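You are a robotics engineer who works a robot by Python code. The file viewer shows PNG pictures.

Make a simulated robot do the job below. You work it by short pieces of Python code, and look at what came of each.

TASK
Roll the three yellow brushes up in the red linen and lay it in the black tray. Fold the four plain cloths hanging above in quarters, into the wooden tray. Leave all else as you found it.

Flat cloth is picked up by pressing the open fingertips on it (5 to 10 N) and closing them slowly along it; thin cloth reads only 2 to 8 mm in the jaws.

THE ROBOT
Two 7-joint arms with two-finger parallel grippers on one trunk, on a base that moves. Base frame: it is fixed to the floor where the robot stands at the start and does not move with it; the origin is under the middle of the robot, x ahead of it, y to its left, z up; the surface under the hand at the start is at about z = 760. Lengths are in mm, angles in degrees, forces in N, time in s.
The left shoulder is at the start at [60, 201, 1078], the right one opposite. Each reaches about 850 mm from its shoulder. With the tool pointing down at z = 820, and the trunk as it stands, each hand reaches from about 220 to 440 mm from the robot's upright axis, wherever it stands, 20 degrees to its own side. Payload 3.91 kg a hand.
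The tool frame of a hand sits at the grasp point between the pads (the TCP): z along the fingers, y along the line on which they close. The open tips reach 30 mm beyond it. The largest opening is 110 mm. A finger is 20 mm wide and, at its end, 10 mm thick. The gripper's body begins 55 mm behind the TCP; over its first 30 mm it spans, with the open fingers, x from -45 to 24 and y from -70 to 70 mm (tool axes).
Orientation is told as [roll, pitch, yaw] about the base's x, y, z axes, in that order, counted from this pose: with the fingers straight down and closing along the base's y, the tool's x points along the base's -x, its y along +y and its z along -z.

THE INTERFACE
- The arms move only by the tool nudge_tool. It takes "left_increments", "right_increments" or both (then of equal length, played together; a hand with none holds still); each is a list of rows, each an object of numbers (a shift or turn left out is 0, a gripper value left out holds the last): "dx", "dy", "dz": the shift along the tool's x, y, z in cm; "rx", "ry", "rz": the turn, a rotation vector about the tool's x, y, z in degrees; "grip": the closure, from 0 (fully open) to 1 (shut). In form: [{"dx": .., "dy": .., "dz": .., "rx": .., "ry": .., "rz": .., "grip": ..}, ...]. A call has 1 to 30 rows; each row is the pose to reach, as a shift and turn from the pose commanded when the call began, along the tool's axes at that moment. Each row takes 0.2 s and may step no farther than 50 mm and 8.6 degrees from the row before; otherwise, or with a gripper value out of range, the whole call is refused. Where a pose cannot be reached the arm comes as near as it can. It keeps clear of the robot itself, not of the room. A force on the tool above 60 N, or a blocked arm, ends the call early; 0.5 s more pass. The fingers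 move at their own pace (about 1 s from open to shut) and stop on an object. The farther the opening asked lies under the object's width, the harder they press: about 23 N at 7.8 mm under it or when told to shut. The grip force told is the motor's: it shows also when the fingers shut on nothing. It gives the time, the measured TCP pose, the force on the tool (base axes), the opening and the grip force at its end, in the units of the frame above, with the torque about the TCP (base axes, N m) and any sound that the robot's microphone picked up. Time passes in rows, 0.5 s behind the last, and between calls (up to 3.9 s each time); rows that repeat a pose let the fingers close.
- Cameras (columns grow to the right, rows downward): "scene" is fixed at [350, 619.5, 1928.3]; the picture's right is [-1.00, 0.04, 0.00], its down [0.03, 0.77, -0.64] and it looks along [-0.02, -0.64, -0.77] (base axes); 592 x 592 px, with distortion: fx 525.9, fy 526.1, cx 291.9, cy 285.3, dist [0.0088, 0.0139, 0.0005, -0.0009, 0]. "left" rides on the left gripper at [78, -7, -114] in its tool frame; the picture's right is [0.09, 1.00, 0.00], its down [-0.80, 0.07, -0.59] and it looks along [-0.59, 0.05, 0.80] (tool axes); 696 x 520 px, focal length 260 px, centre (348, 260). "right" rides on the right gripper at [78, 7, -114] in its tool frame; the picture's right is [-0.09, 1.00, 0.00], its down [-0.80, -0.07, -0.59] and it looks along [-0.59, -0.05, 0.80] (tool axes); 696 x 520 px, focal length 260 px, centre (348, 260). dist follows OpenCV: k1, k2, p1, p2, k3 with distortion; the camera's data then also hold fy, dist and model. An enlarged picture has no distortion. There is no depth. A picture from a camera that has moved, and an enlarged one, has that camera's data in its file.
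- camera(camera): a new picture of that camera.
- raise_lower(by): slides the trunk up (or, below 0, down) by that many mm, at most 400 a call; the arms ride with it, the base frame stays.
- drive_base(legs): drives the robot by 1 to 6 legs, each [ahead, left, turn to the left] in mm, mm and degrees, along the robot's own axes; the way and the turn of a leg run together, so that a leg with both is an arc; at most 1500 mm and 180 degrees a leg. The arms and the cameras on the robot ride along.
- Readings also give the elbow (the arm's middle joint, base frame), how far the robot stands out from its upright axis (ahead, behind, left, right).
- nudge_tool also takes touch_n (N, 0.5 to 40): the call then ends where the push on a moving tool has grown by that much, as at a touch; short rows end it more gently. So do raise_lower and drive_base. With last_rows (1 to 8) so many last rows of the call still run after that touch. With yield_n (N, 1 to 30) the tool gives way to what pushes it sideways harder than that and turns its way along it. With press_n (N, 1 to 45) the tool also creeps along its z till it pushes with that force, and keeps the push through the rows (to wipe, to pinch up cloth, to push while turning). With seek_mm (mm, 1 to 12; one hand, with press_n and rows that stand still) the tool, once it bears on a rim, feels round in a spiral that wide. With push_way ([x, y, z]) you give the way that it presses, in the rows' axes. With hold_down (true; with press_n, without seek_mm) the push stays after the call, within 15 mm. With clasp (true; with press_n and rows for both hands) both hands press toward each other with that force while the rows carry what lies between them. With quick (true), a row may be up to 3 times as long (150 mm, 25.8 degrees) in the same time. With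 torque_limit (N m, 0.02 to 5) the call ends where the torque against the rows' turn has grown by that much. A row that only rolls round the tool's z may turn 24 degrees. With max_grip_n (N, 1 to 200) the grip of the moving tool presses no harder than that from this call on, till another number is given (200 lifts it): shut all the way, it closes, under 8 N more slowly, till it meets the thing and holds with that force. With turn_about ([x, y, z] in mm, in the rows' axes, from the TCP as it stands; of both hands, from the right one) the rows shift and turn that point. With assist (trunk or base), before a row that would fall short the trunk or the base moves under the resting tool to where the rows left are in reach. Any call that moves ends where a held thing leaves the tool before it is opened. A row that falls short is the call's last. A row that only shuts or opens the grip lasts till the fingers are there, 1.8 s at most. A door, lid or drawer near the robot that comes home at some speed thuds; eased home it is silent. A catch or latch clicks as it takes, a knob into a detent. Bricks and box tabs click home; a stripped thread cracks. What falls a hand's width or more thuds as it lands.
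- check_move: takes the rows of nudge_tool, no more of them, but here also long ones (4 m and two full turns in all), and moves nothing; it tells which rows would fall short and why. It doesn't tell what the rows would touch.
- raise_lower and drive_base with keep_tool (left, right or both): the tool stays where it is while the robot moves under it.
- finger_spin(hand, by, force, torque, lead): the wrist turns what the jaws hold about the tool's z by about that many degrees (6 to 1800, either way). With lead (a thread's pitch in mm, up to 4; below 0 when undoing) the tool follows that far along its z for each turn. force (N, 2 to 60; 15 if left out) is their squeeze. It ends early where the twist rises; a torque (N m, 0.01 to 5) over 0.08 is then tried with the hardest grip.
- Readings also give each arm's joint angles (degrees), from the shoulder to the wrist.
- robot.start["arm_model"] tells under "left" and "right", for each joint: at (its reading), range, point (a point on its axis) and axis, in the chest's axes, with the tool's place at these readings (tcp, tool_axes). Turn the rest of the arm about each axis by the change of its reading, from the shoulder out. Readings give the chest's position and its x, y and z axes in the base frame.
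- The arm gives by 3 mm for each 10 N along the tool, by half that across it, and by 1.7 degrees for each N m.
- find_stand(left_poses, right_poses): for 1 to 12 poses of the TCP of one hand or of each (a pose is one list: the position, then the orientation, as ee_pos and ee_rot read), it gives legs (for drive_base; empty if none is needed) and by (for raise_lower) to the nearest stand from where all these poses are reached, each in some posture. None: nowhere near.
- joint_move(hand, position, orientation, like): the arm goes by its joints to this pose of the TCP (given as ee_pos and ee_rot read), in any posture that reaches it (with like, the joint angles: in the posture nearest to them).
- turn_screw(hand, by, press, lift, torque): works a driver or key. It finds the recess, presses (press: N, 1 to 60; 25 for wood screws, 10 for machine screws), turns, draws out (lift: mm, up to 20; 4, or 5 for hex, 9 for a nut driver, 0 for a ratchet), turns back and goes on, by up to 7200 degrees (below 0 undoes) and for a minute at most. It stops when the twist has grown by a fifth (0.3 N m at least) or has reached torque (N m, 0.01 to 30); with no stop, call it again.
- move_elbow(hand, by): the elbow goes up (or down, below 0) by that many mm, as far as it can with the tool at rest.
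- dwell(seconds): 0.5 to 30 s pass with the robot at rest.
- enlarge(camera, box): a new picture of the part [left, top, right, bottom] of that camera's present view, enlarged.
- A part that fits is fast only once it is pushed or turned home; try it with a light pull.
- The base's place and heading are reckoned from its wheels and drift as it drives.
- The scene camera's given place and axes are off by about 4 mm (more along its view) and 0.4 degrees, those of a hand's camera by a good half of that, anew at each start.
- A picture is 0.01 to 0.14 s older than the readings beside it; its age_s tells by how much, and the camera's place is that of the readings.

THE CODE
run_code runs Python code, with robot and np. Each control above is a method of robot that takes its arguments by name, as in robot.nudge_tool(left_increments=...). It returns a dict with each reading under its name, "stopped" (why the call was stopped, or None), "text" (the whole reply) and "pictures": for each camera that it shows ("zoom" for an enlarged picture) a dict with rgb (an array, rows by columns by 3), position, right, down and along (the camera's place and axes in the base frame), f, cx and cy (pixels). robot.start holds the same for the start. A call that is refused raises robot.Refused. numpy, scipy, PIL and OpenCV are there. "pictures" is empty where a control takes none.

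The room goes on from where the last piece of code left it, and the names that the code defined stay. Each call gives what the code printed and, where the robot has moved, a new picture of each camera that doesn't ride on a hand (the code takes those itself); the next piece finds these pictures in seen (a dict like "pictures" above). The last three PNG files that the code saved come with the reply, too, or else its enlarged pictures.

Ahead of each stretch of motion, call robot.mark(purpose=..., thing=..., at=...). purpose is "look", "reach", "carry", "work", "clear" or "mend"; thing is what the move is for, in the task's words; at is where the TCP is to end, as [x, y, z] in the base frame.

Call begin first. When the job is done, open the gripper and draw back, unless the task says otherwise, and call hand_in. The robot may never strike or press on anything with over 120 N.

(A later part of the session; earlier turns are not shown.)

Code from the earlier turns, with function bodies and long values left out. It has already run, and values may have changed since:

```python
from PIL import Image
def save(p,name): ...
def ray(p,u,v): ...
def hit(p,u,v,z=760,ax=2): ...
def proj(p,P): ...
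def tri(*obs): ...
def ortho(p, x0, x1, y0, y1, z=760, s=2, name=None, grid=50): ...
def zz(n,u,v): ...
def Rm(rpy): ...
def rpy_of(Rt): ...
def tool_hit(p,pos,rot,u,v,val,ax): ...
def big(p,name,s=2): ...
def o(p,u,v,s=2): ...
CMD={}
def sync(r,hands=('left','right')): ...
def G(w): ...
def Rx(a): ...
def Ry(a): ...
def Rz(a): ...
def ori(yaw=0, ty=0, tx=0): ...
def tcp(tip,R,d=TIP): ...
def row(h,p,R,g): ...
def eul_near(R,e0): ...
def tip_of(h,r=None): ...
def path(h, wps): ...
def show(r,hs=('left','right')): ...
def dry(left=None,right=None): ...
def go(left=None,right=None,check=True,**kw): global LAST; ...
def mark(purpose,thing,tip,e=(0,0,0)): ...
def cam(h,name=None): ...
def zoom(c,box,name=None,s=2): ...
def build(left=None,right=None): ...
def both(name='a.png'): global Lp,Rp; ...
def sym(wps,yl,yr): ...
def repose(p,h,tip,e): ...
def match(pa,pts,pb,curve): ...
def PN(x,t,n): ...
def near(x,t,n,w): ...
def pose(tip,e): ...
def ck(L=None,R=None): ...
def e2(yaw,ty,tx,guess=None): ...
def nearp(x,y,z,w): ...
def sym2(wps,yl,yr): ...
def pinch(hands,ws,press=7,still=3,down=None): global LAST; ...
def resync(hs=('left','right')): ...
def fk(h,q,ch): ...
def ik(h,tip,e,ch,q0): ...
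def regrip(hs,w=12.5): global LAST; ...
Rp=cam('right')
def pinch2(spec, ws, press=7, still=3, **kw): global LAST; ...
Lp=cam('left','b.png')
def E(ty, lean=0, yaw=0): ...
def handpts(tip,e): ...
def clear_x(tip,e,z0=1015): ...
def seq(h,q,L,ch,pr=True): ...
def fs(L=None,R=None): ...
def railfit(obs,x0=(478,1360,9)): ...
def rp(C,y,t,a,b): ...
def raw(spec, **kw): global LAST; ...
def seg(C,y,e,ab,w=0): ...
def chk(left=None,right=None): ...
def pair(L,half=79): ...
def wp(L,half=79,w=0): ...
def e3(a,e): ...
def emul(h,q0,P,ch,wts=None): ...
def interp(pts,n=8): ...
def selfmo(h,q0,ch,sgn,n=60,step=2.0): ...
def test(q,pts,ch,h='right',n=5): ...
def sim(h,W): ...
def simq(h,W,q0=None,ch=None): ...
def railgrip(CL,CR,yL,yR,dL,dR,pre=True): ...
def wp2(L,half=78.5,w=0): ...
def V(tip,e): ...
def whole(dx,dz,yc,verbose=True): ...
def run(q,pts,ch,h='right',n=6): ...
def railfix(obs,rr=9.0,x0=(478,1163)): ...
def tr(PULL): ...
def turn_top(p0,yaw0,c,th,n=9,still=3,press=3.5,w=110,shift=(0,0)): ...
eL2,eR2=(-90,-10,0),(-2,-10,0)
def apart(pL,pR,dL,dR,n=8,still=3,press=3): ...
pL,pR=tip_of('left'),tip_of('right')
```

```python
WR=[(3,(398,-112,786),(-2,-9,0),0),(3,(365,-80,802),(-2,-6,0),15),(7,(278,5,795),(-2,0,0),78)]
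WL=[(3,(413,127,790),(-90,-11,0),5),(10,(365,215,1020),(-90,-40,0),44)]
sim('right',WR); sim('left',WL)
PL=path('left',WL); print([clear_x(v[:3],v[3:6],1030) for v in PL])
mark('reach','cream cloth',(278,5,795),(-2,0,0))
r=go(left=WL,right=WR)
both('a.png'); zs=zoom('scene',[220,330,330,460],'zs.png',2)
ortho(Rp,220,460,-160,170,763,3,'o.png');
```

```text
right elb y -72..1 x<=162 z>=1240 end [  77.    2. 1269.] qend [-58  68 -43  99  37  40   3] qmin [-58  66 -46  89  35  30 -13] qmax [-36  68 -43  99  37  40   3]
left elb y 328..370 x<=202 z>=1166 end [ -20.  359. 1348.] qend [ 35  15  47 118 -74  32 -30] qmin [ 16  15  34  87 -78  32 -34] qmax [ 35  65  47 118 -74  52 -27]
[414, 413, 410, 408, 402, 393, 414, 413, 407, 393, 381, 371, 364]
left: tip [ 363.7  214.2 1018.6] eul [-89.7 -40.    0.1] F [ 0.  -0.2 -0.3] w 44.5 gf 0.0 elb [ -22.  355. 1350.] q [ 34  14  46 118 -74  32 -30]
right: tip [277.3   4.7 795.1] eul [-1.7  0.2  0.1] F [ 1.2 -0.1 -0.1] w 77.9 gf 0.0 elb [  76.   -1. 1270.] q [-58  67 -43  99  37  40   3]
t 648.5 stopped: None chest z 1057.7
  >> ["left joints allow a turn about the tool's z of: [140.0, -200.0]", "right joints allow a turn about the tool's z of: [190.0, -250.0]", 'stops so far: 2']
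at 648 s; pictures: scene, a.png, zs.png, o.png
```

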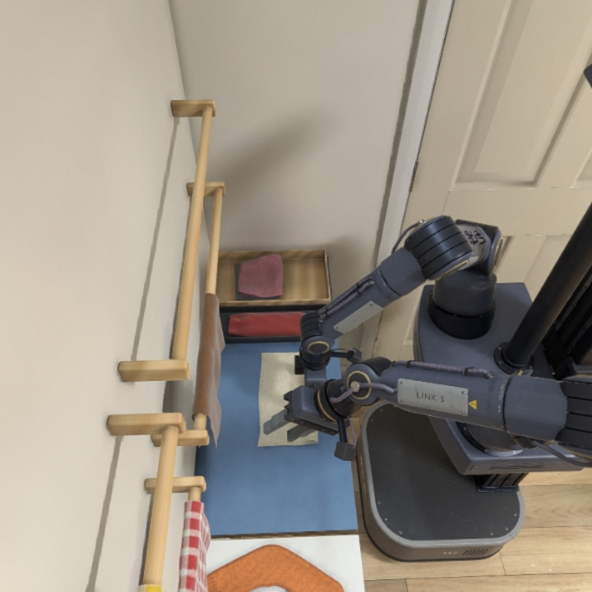

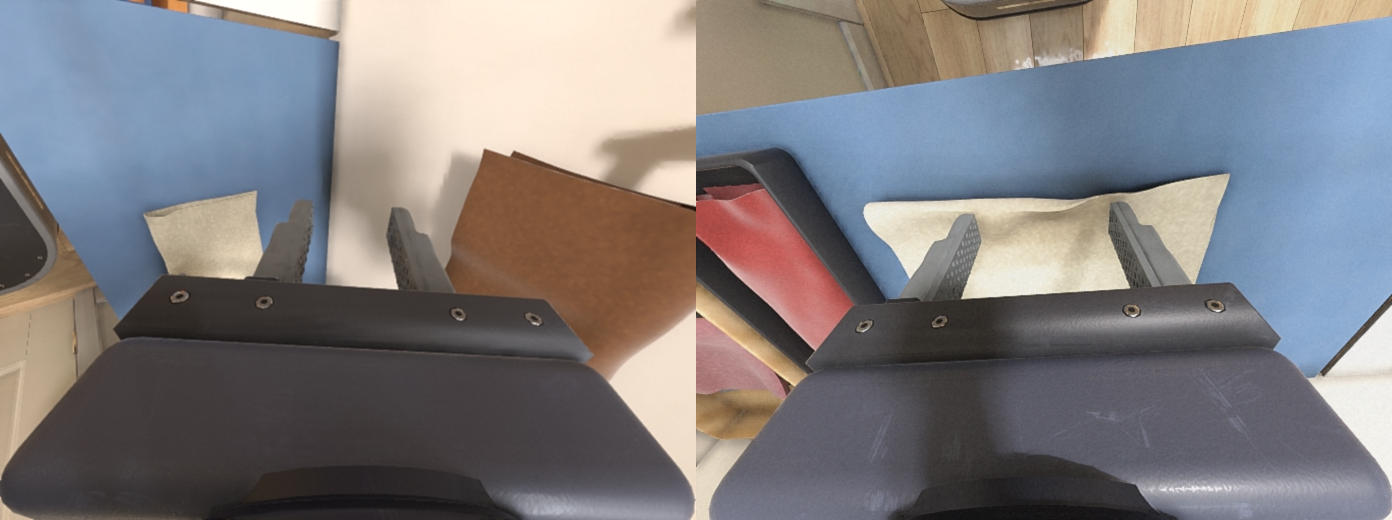

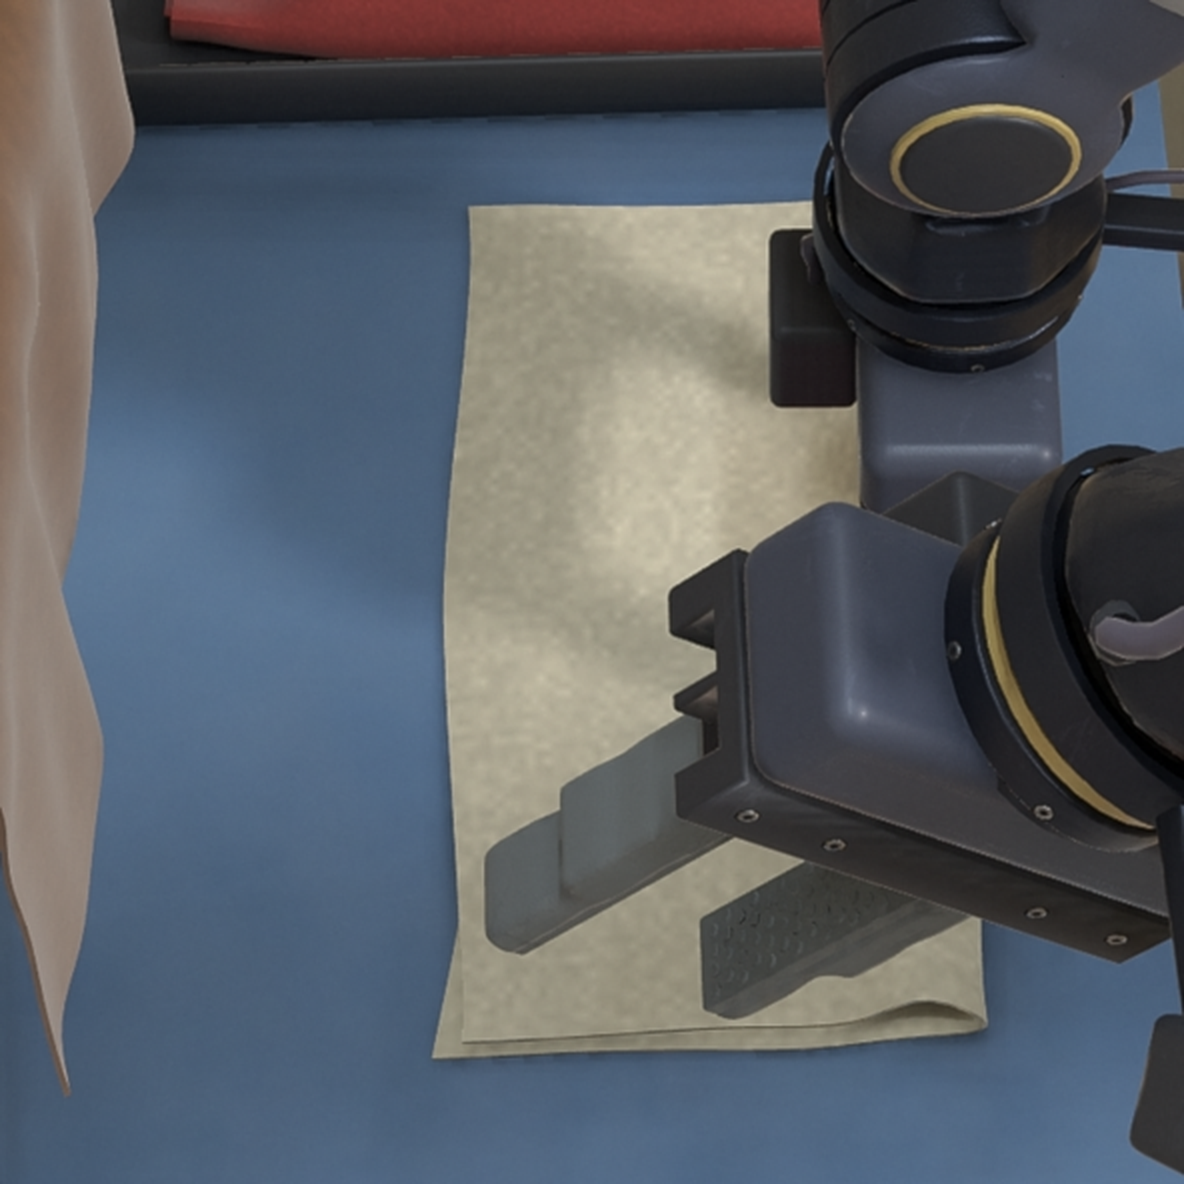

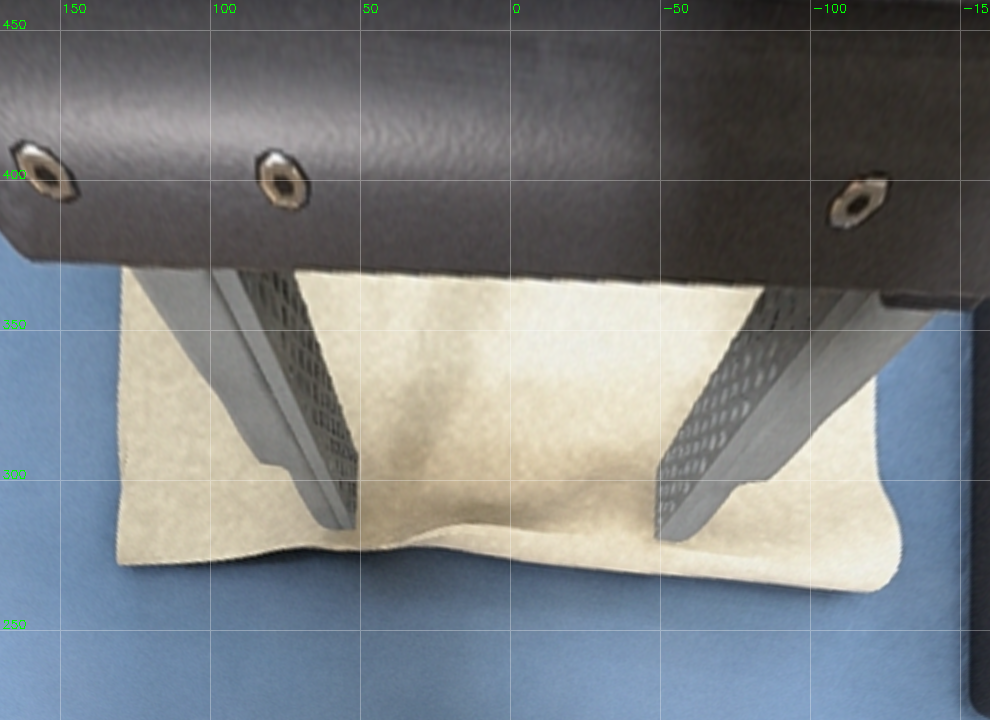

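```python
mark('work','cream cloth',(287,5,762),(-2,0,0))
r=go(right=[(4,(287,5,766),(-2,0,0),78)])
r=pinch2({'right':(0,0,0)},[72,65,58,51,44,37,30,24,18,14,14],press=7,still=3,max_grip_n=200)
both('a.png'); zs=zoom('scene',[220,330,330,460],'zs.png',2)
zl=zoom('left',[130,170,290,290],'zl.png',1)
```

```text
right: tip [286.2   4.5 765.7] eul [-1.7  0.2  0.1] F [ 1.2 -0.3  0. ] w 77.9 gf 0.0 elb [  96.    2. 1250.] q [-54  71 -41  96  38  37   2]
t 649.7 stopped: None chest z 1057.7
  >> ["right joints allow a turn about the tool's z of: [190.0, -250.0]", 'stops so far: 2']
right: tip [286.3   5.3 762.3] eul [-1.6 -0.1 -0. ] F [ 1.1 -0.3  7.3] w 13.9 gf 2.9 elb [  97.    3. 1248.] q [-54  71 -40  96  38  37   2]
t 655.0 stopped: None chest z 1057.7
  >> ['left_mean force: [-0.05, -0.06, -0.22]', 'right_mean force: [1.01, -0.8, 6.44]', "right joints allow a turn about the tool's z of: [190.0, -250.0]", 'stops so far: 2']
at 655 s; pictures: scene, a.png, zs.png, zl.png
```

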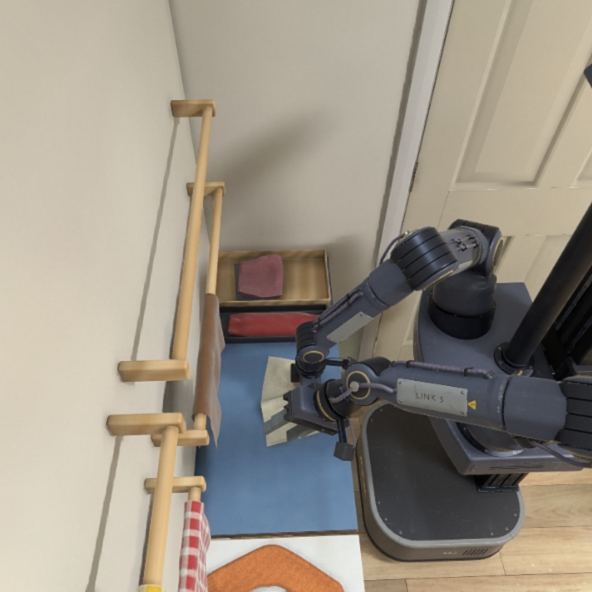

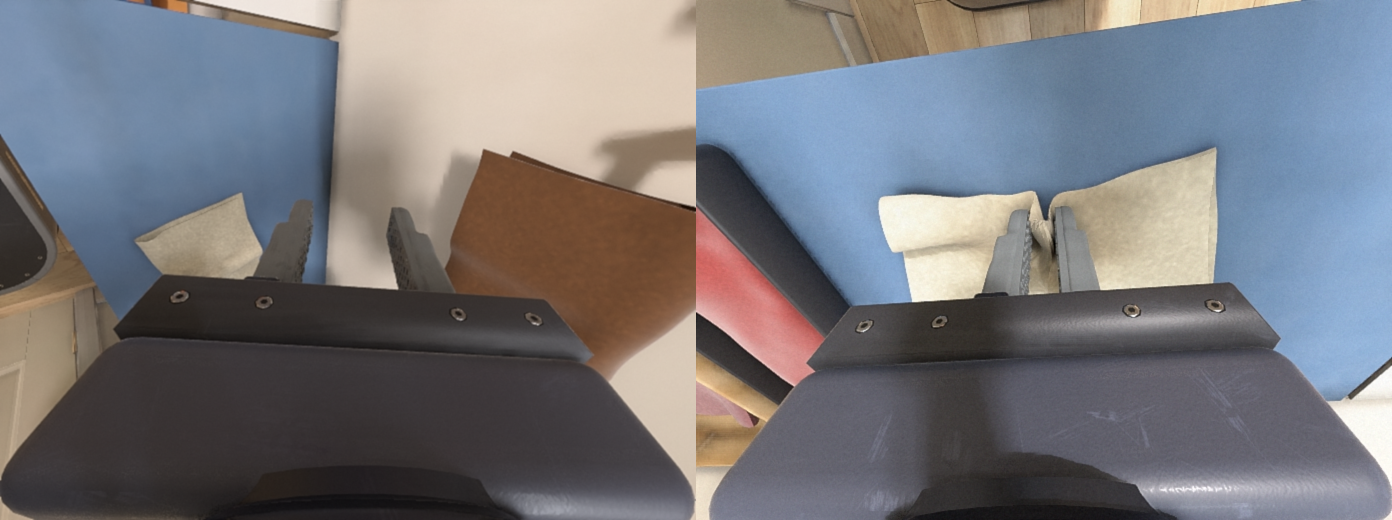

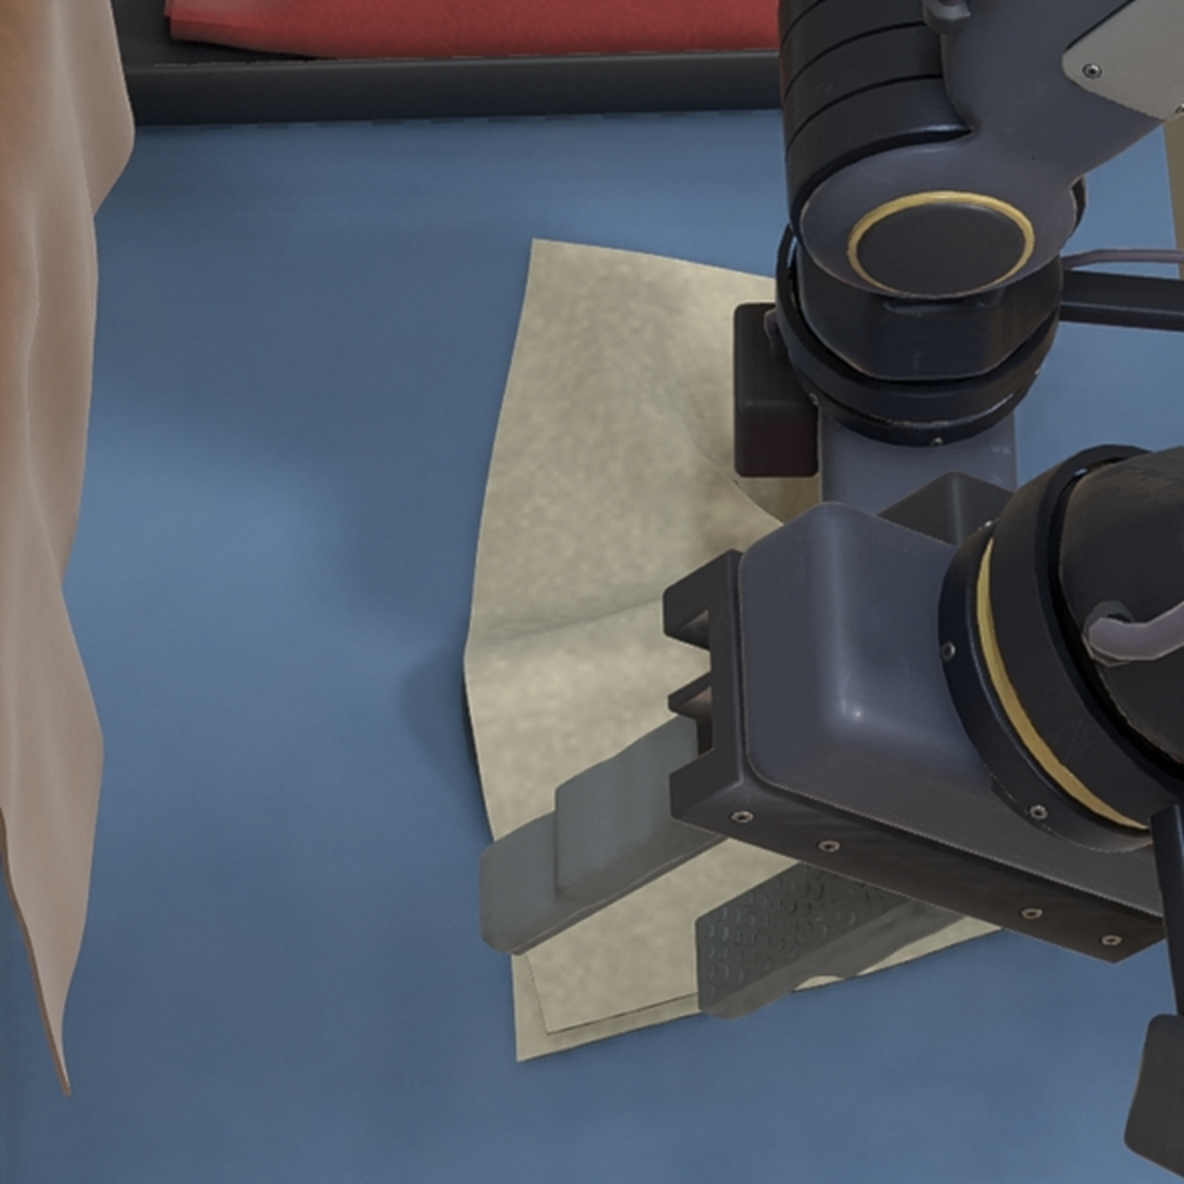

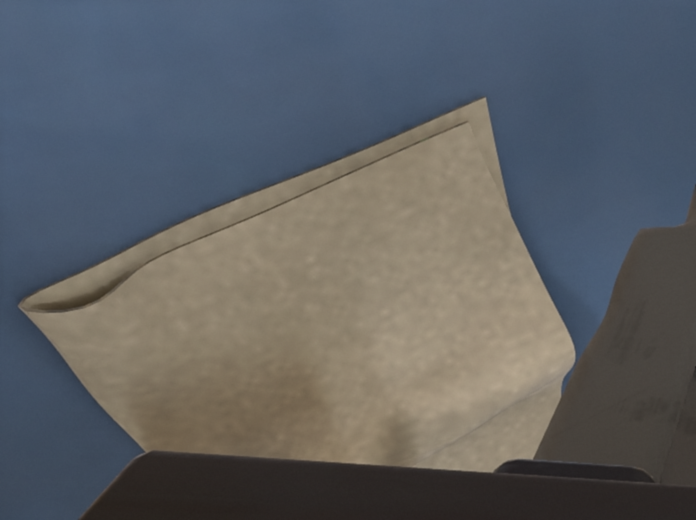

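```python
zr=zoom('right',[270,160,430,300],'zr.png',2)
ortho(Rp,220,420,-130,140,763,3,'o.png');
print(hit(*o(zs,465,660),762).round(),hit(*o(zs,465,660),780).round(), tri(o(zs,465,660),o(zl,574,362,1)), tri(o(zs,660,605),o(zl,440,452,1)))
for nm,uv in dict(TL=(547,1033),BL=(517,1061),TR=(532,239)).items(): print(nm,hit(*o(zs,*uv),762).round())
```

```text
[403.  18. 762.] [402.  28. 780.] (array([403.3,  25.9, 772.1]), [2.5, 2.5]) (array([349.8,   9. , 772.3]), [0.5, 0.5])
TL [382. 123. 762.]
BL [389. 130. 762.]
TR [ 384. -112.  762.]
at 655 s; pictures: zr.png, o.png
```

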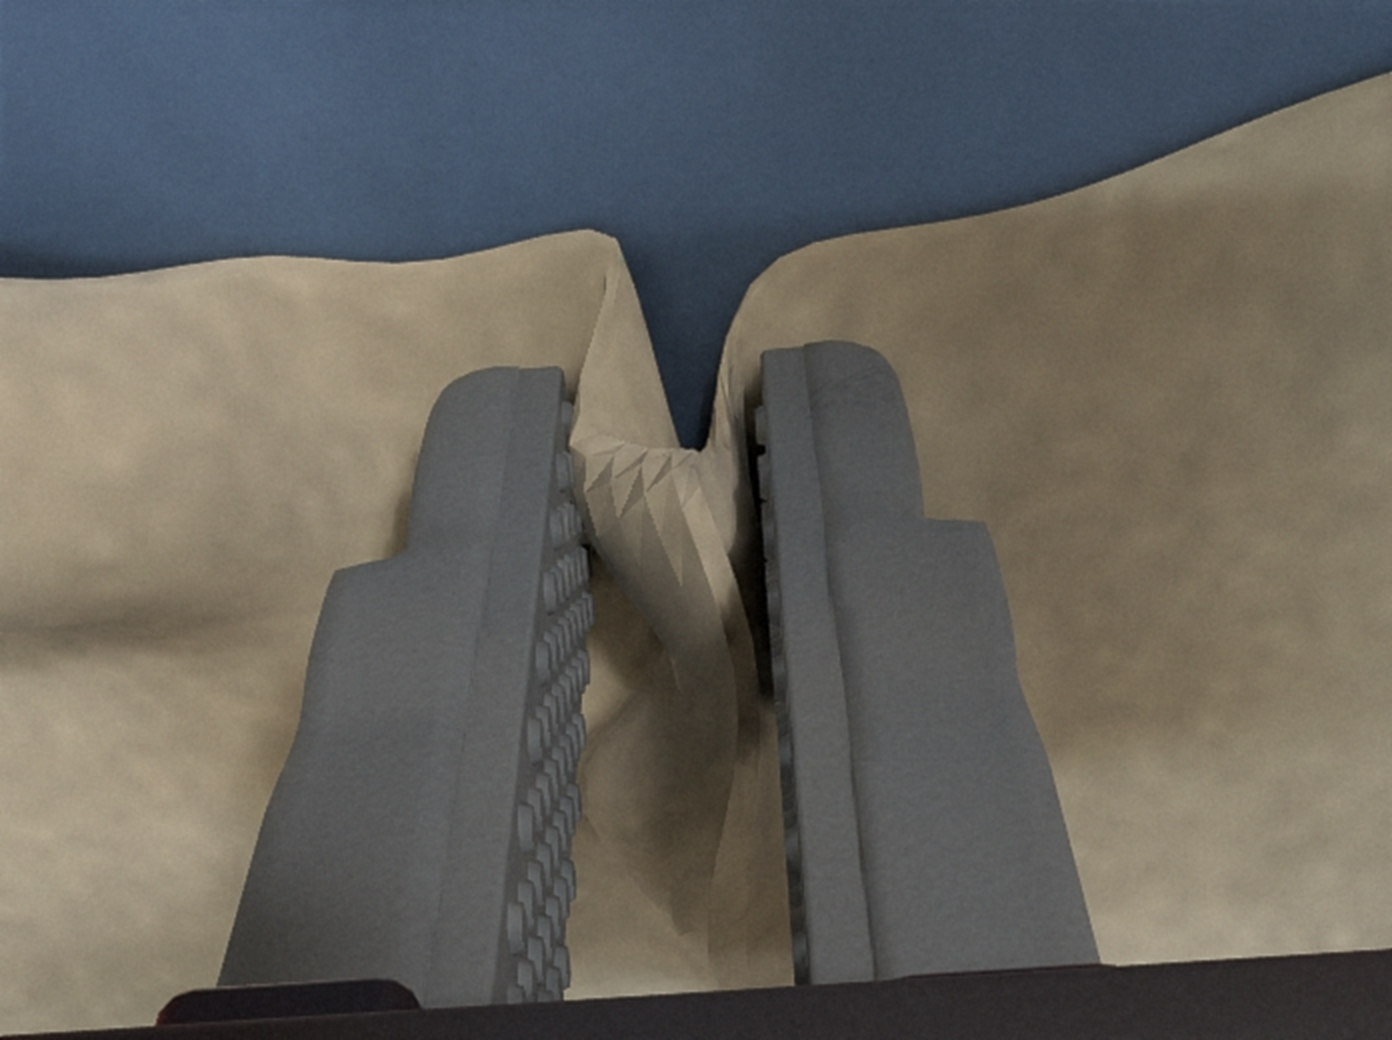

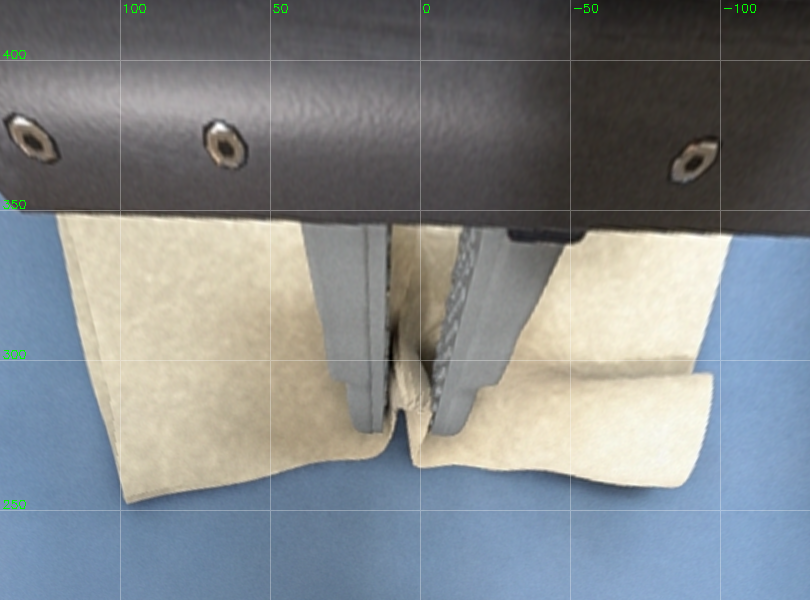

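```python
mark('reach','cream cloth',(332,8,766),(0,0,0))
r=go(right=[(2,(287,5,768),(-2,0,0),14),(3,(290,5,768),(-1,0,0),52),(5,(332,8,767),(2,0,0),58)])
both('a.png'); zs=zoom('scene',[220,330,330,460],'zs.png',2)
zr=zoom('right',[230,110,470,300],'zr.png',2)
```

```text
right: tip [331.4   7.8 766.4] eul [1.8 0.4 0.1] F [ 1.  -0.4 -0.2] w 54.7 gf 0.0 elb [ 120.   -4. 1232.] q [-49  74 -41  86  34  43   1]
t 658.0 stopped: None chest z 1057.7
  >> ["right joints allow a turn about the tool's z of: [190.0, -230.0]", 'stops so far: 2']
at 658 s; pictures: scene, a.png, zs.png, zr.png
```

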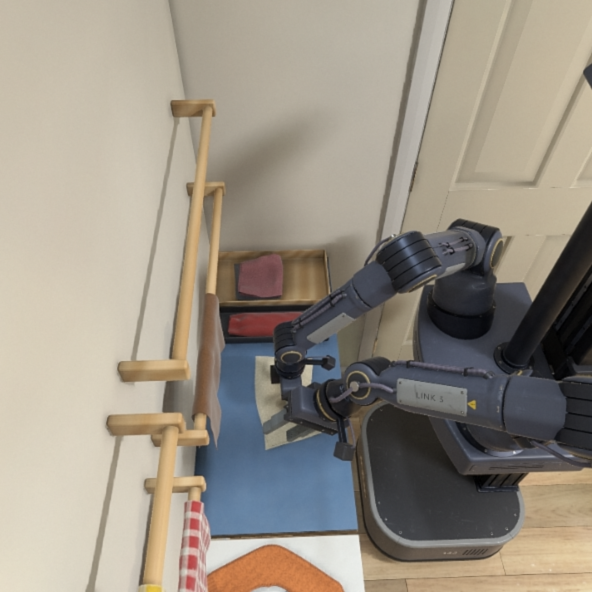

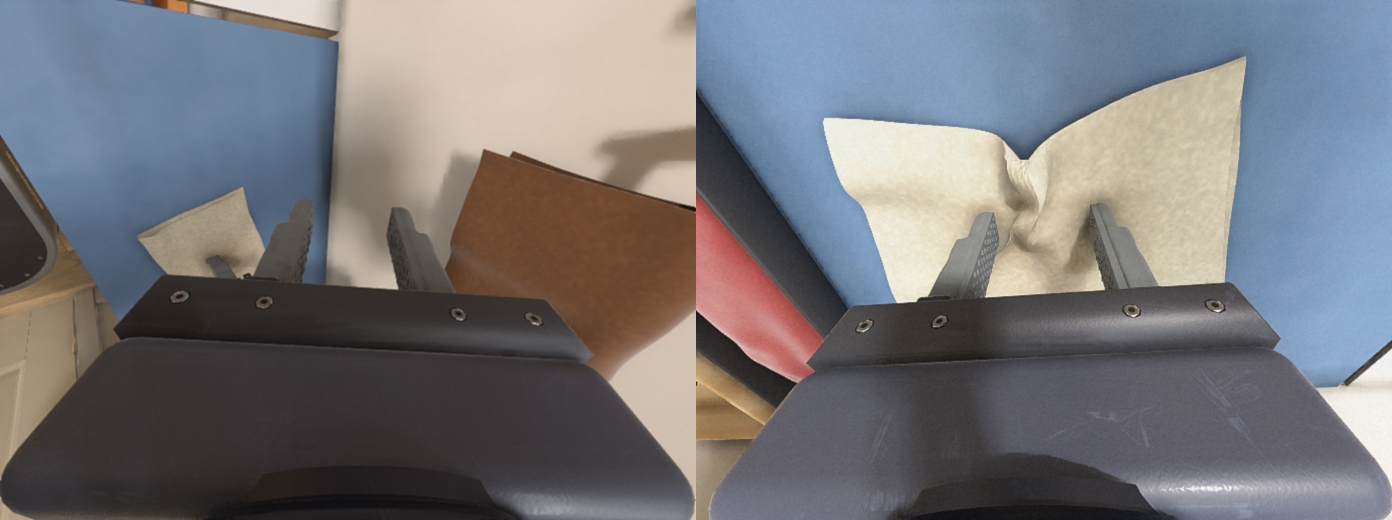

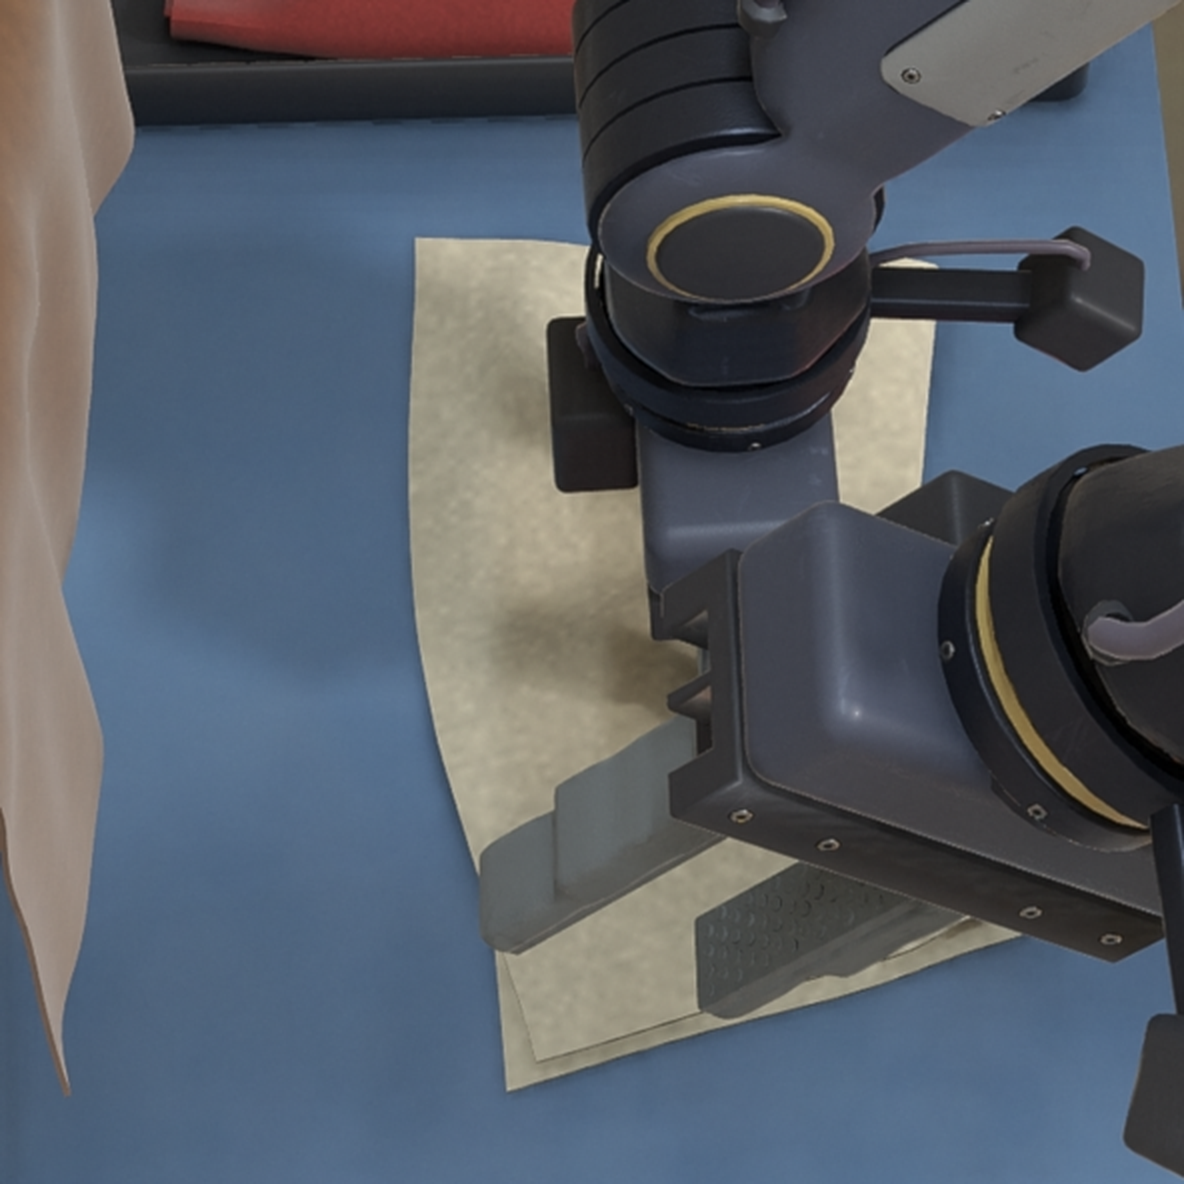

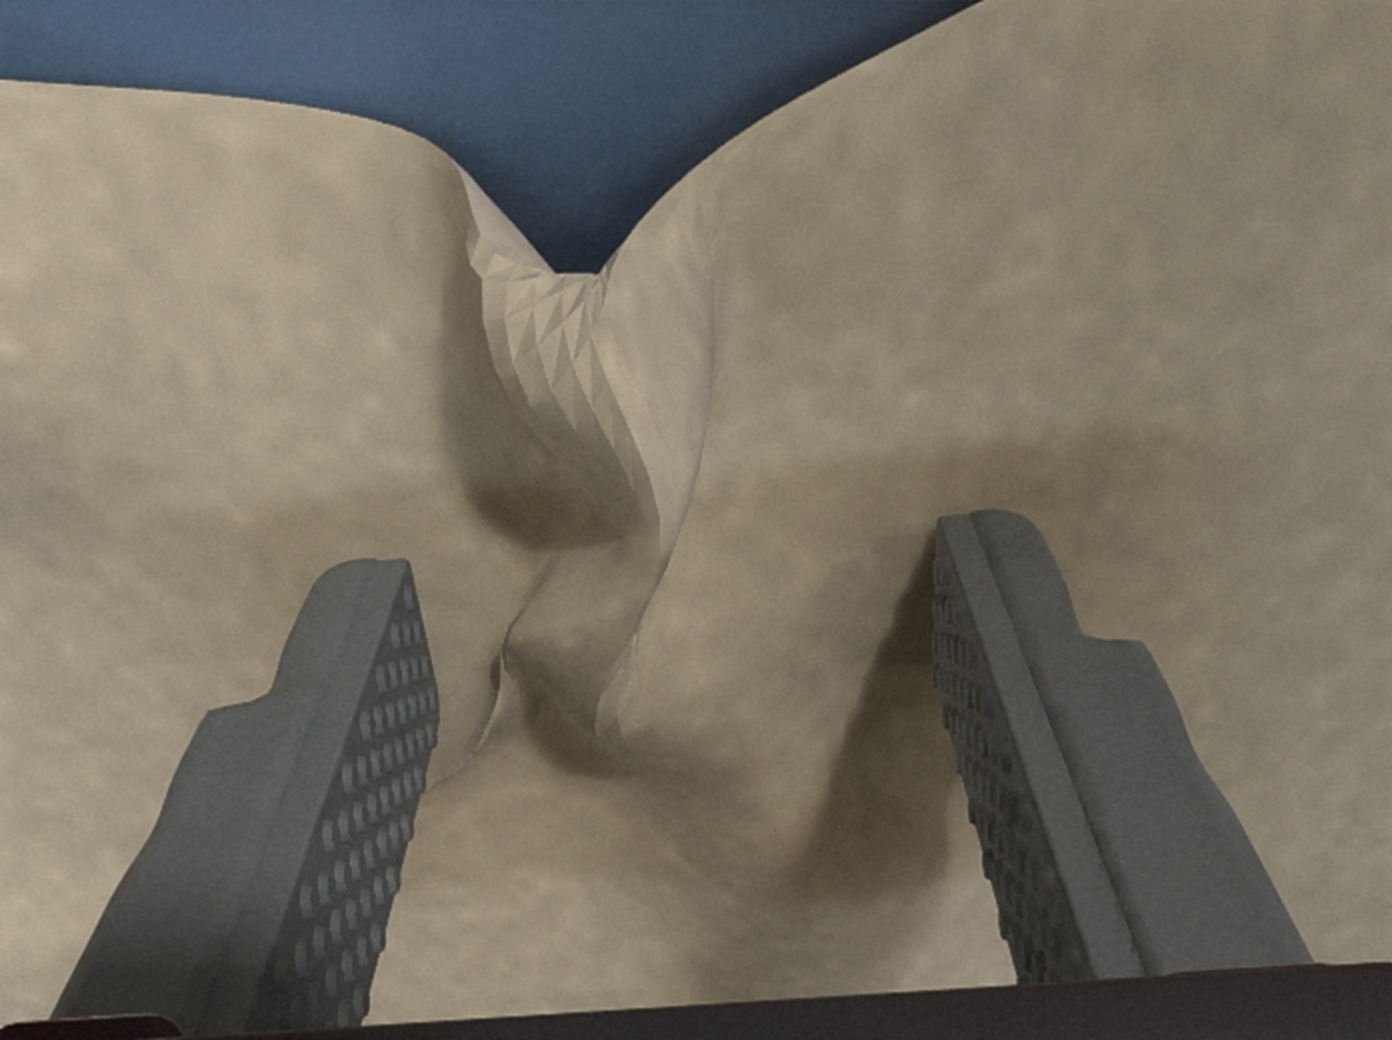

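```python
Image.fromarray(np.hstack([ortho(Rp,240,450,-135,155,763,2.5,grid=25),ortho(zs,240,450,-135,155,763,2.5,grid=25)])).save('o.png')
zl=zoom('left',[130,170,290,290],'zl.png',2)
zs3=zoom('scene',[245,370,305,430],'zs.png',2)
```

```text
at 658 s; pictures: o.png, zl.png, zs.png
```

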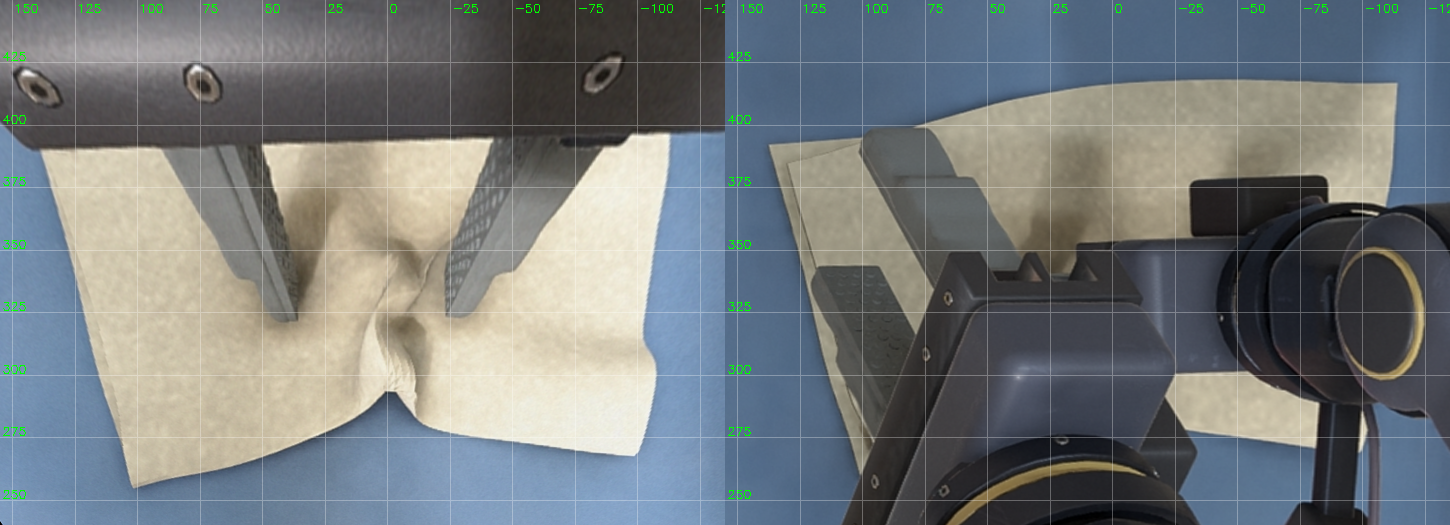

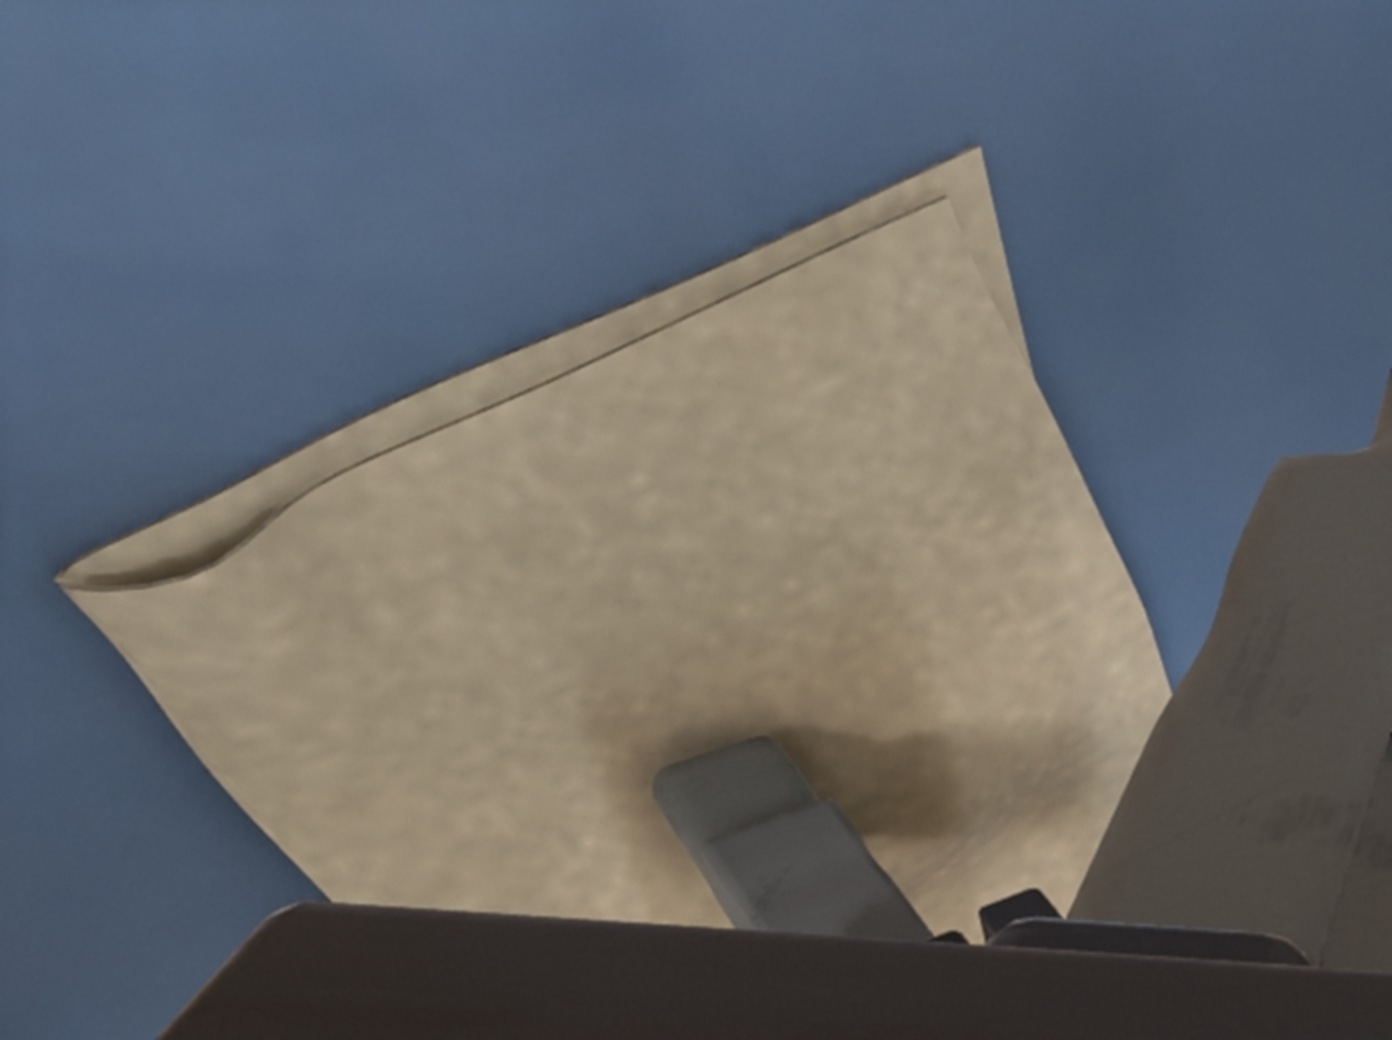

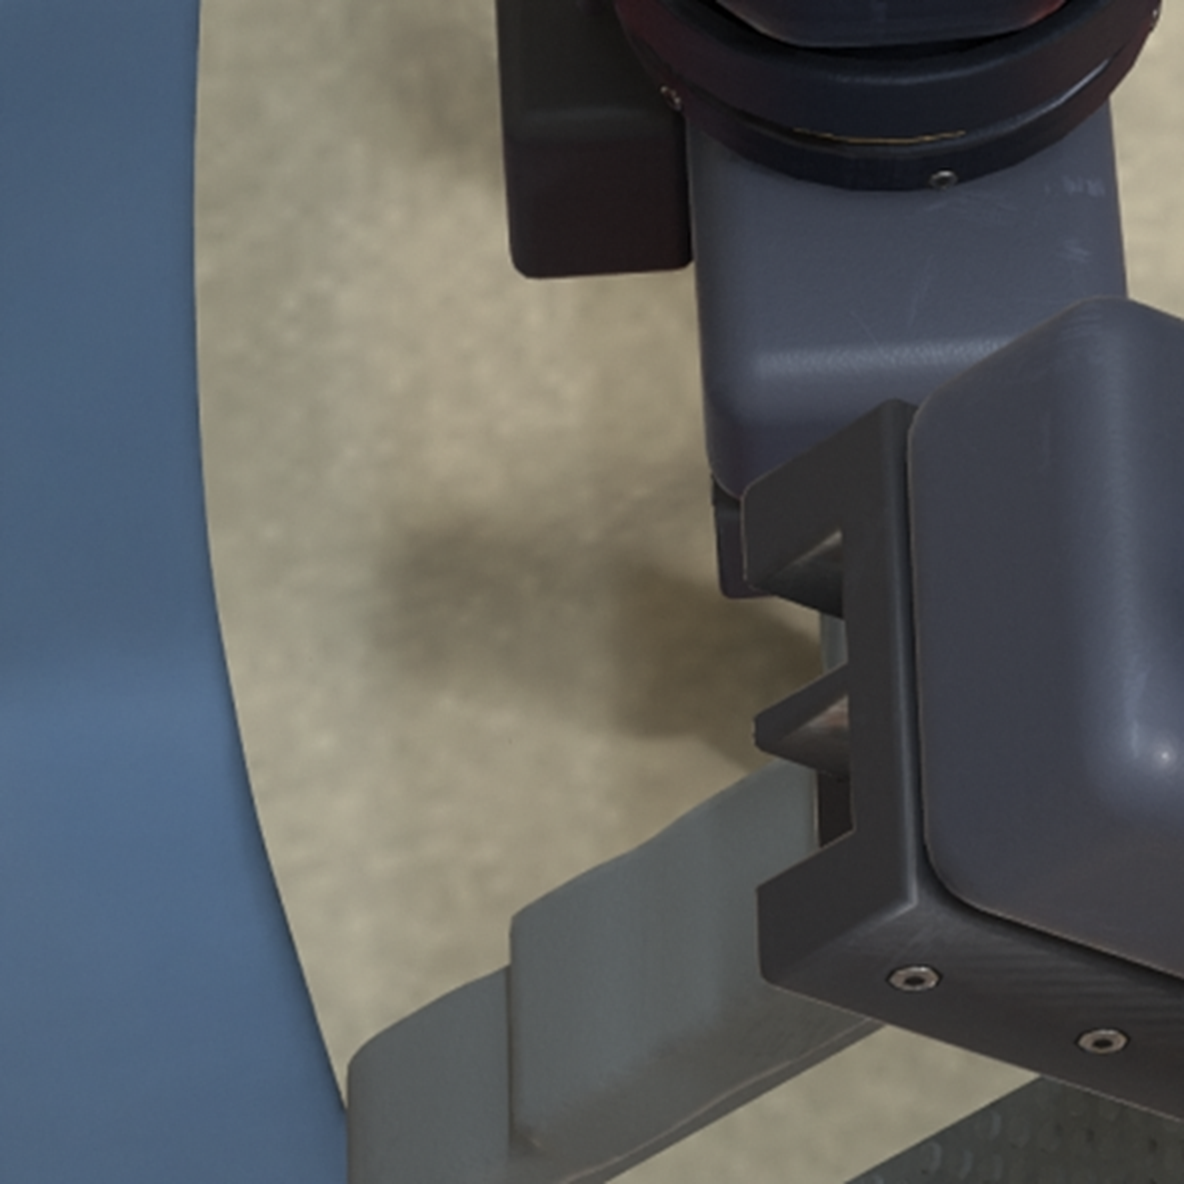

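```python
mark('reach','cream cloth',(344,9,763),(5,0,0))
r=go(right=[(2,(333,8,776),(3,0,0),60),(2,(343,9,776),(5,0,0),62),(2,(344,9,765),(5,0,0),62)])
mark('work','cream cloth',(344,9,762),(5,0,0))
r=pinch2({'right':(0,0,0)},[56,49,42,35,28,21,14,14],press=5,still=2,max_grip_n=200)
both('a.png'); zs=zoom('scene',[220,330,330,460],'zs.png',2)
zr=zoom('right',[230,110,470,300],'zr.png',2)
```

```text
right: tip [343.9   8.6 764.3] eul [4.6 0.3 0.3] F [ 1.  -0.1  0. ] w 59.8 gf 0.1 elb [ 128.   -9. 1226.] q [-48  74 -40  83  33  44  -1]
t 660.2 stopped: None chest z 1057.7
  >> ["right joints allow a turn about the tool's z of: [190.0, -230.0]", 'stops so far: 2']
right: tip [344.    8.9 762.9] eul [4.6 0.1 0.4] F [ 1.6 -0.5  4.1] w 13.6 gf 1.6 elb [ 129.   -9. 1225.] q [-47  74 -40  83  32  44  -1]
t 664.0 stopped: None chest z 1057.7
  >> ['left_mean force: [0.06, -0.06, -0.24]', 'right_mean force: [0.92, -0.72, 4.52]', "right joints allow a turn about the tool's z of: [190.0, -230.0]", 'stops so far: 2']
at 664 s; pictures: scene, a.png, zs.png, zr.png
```

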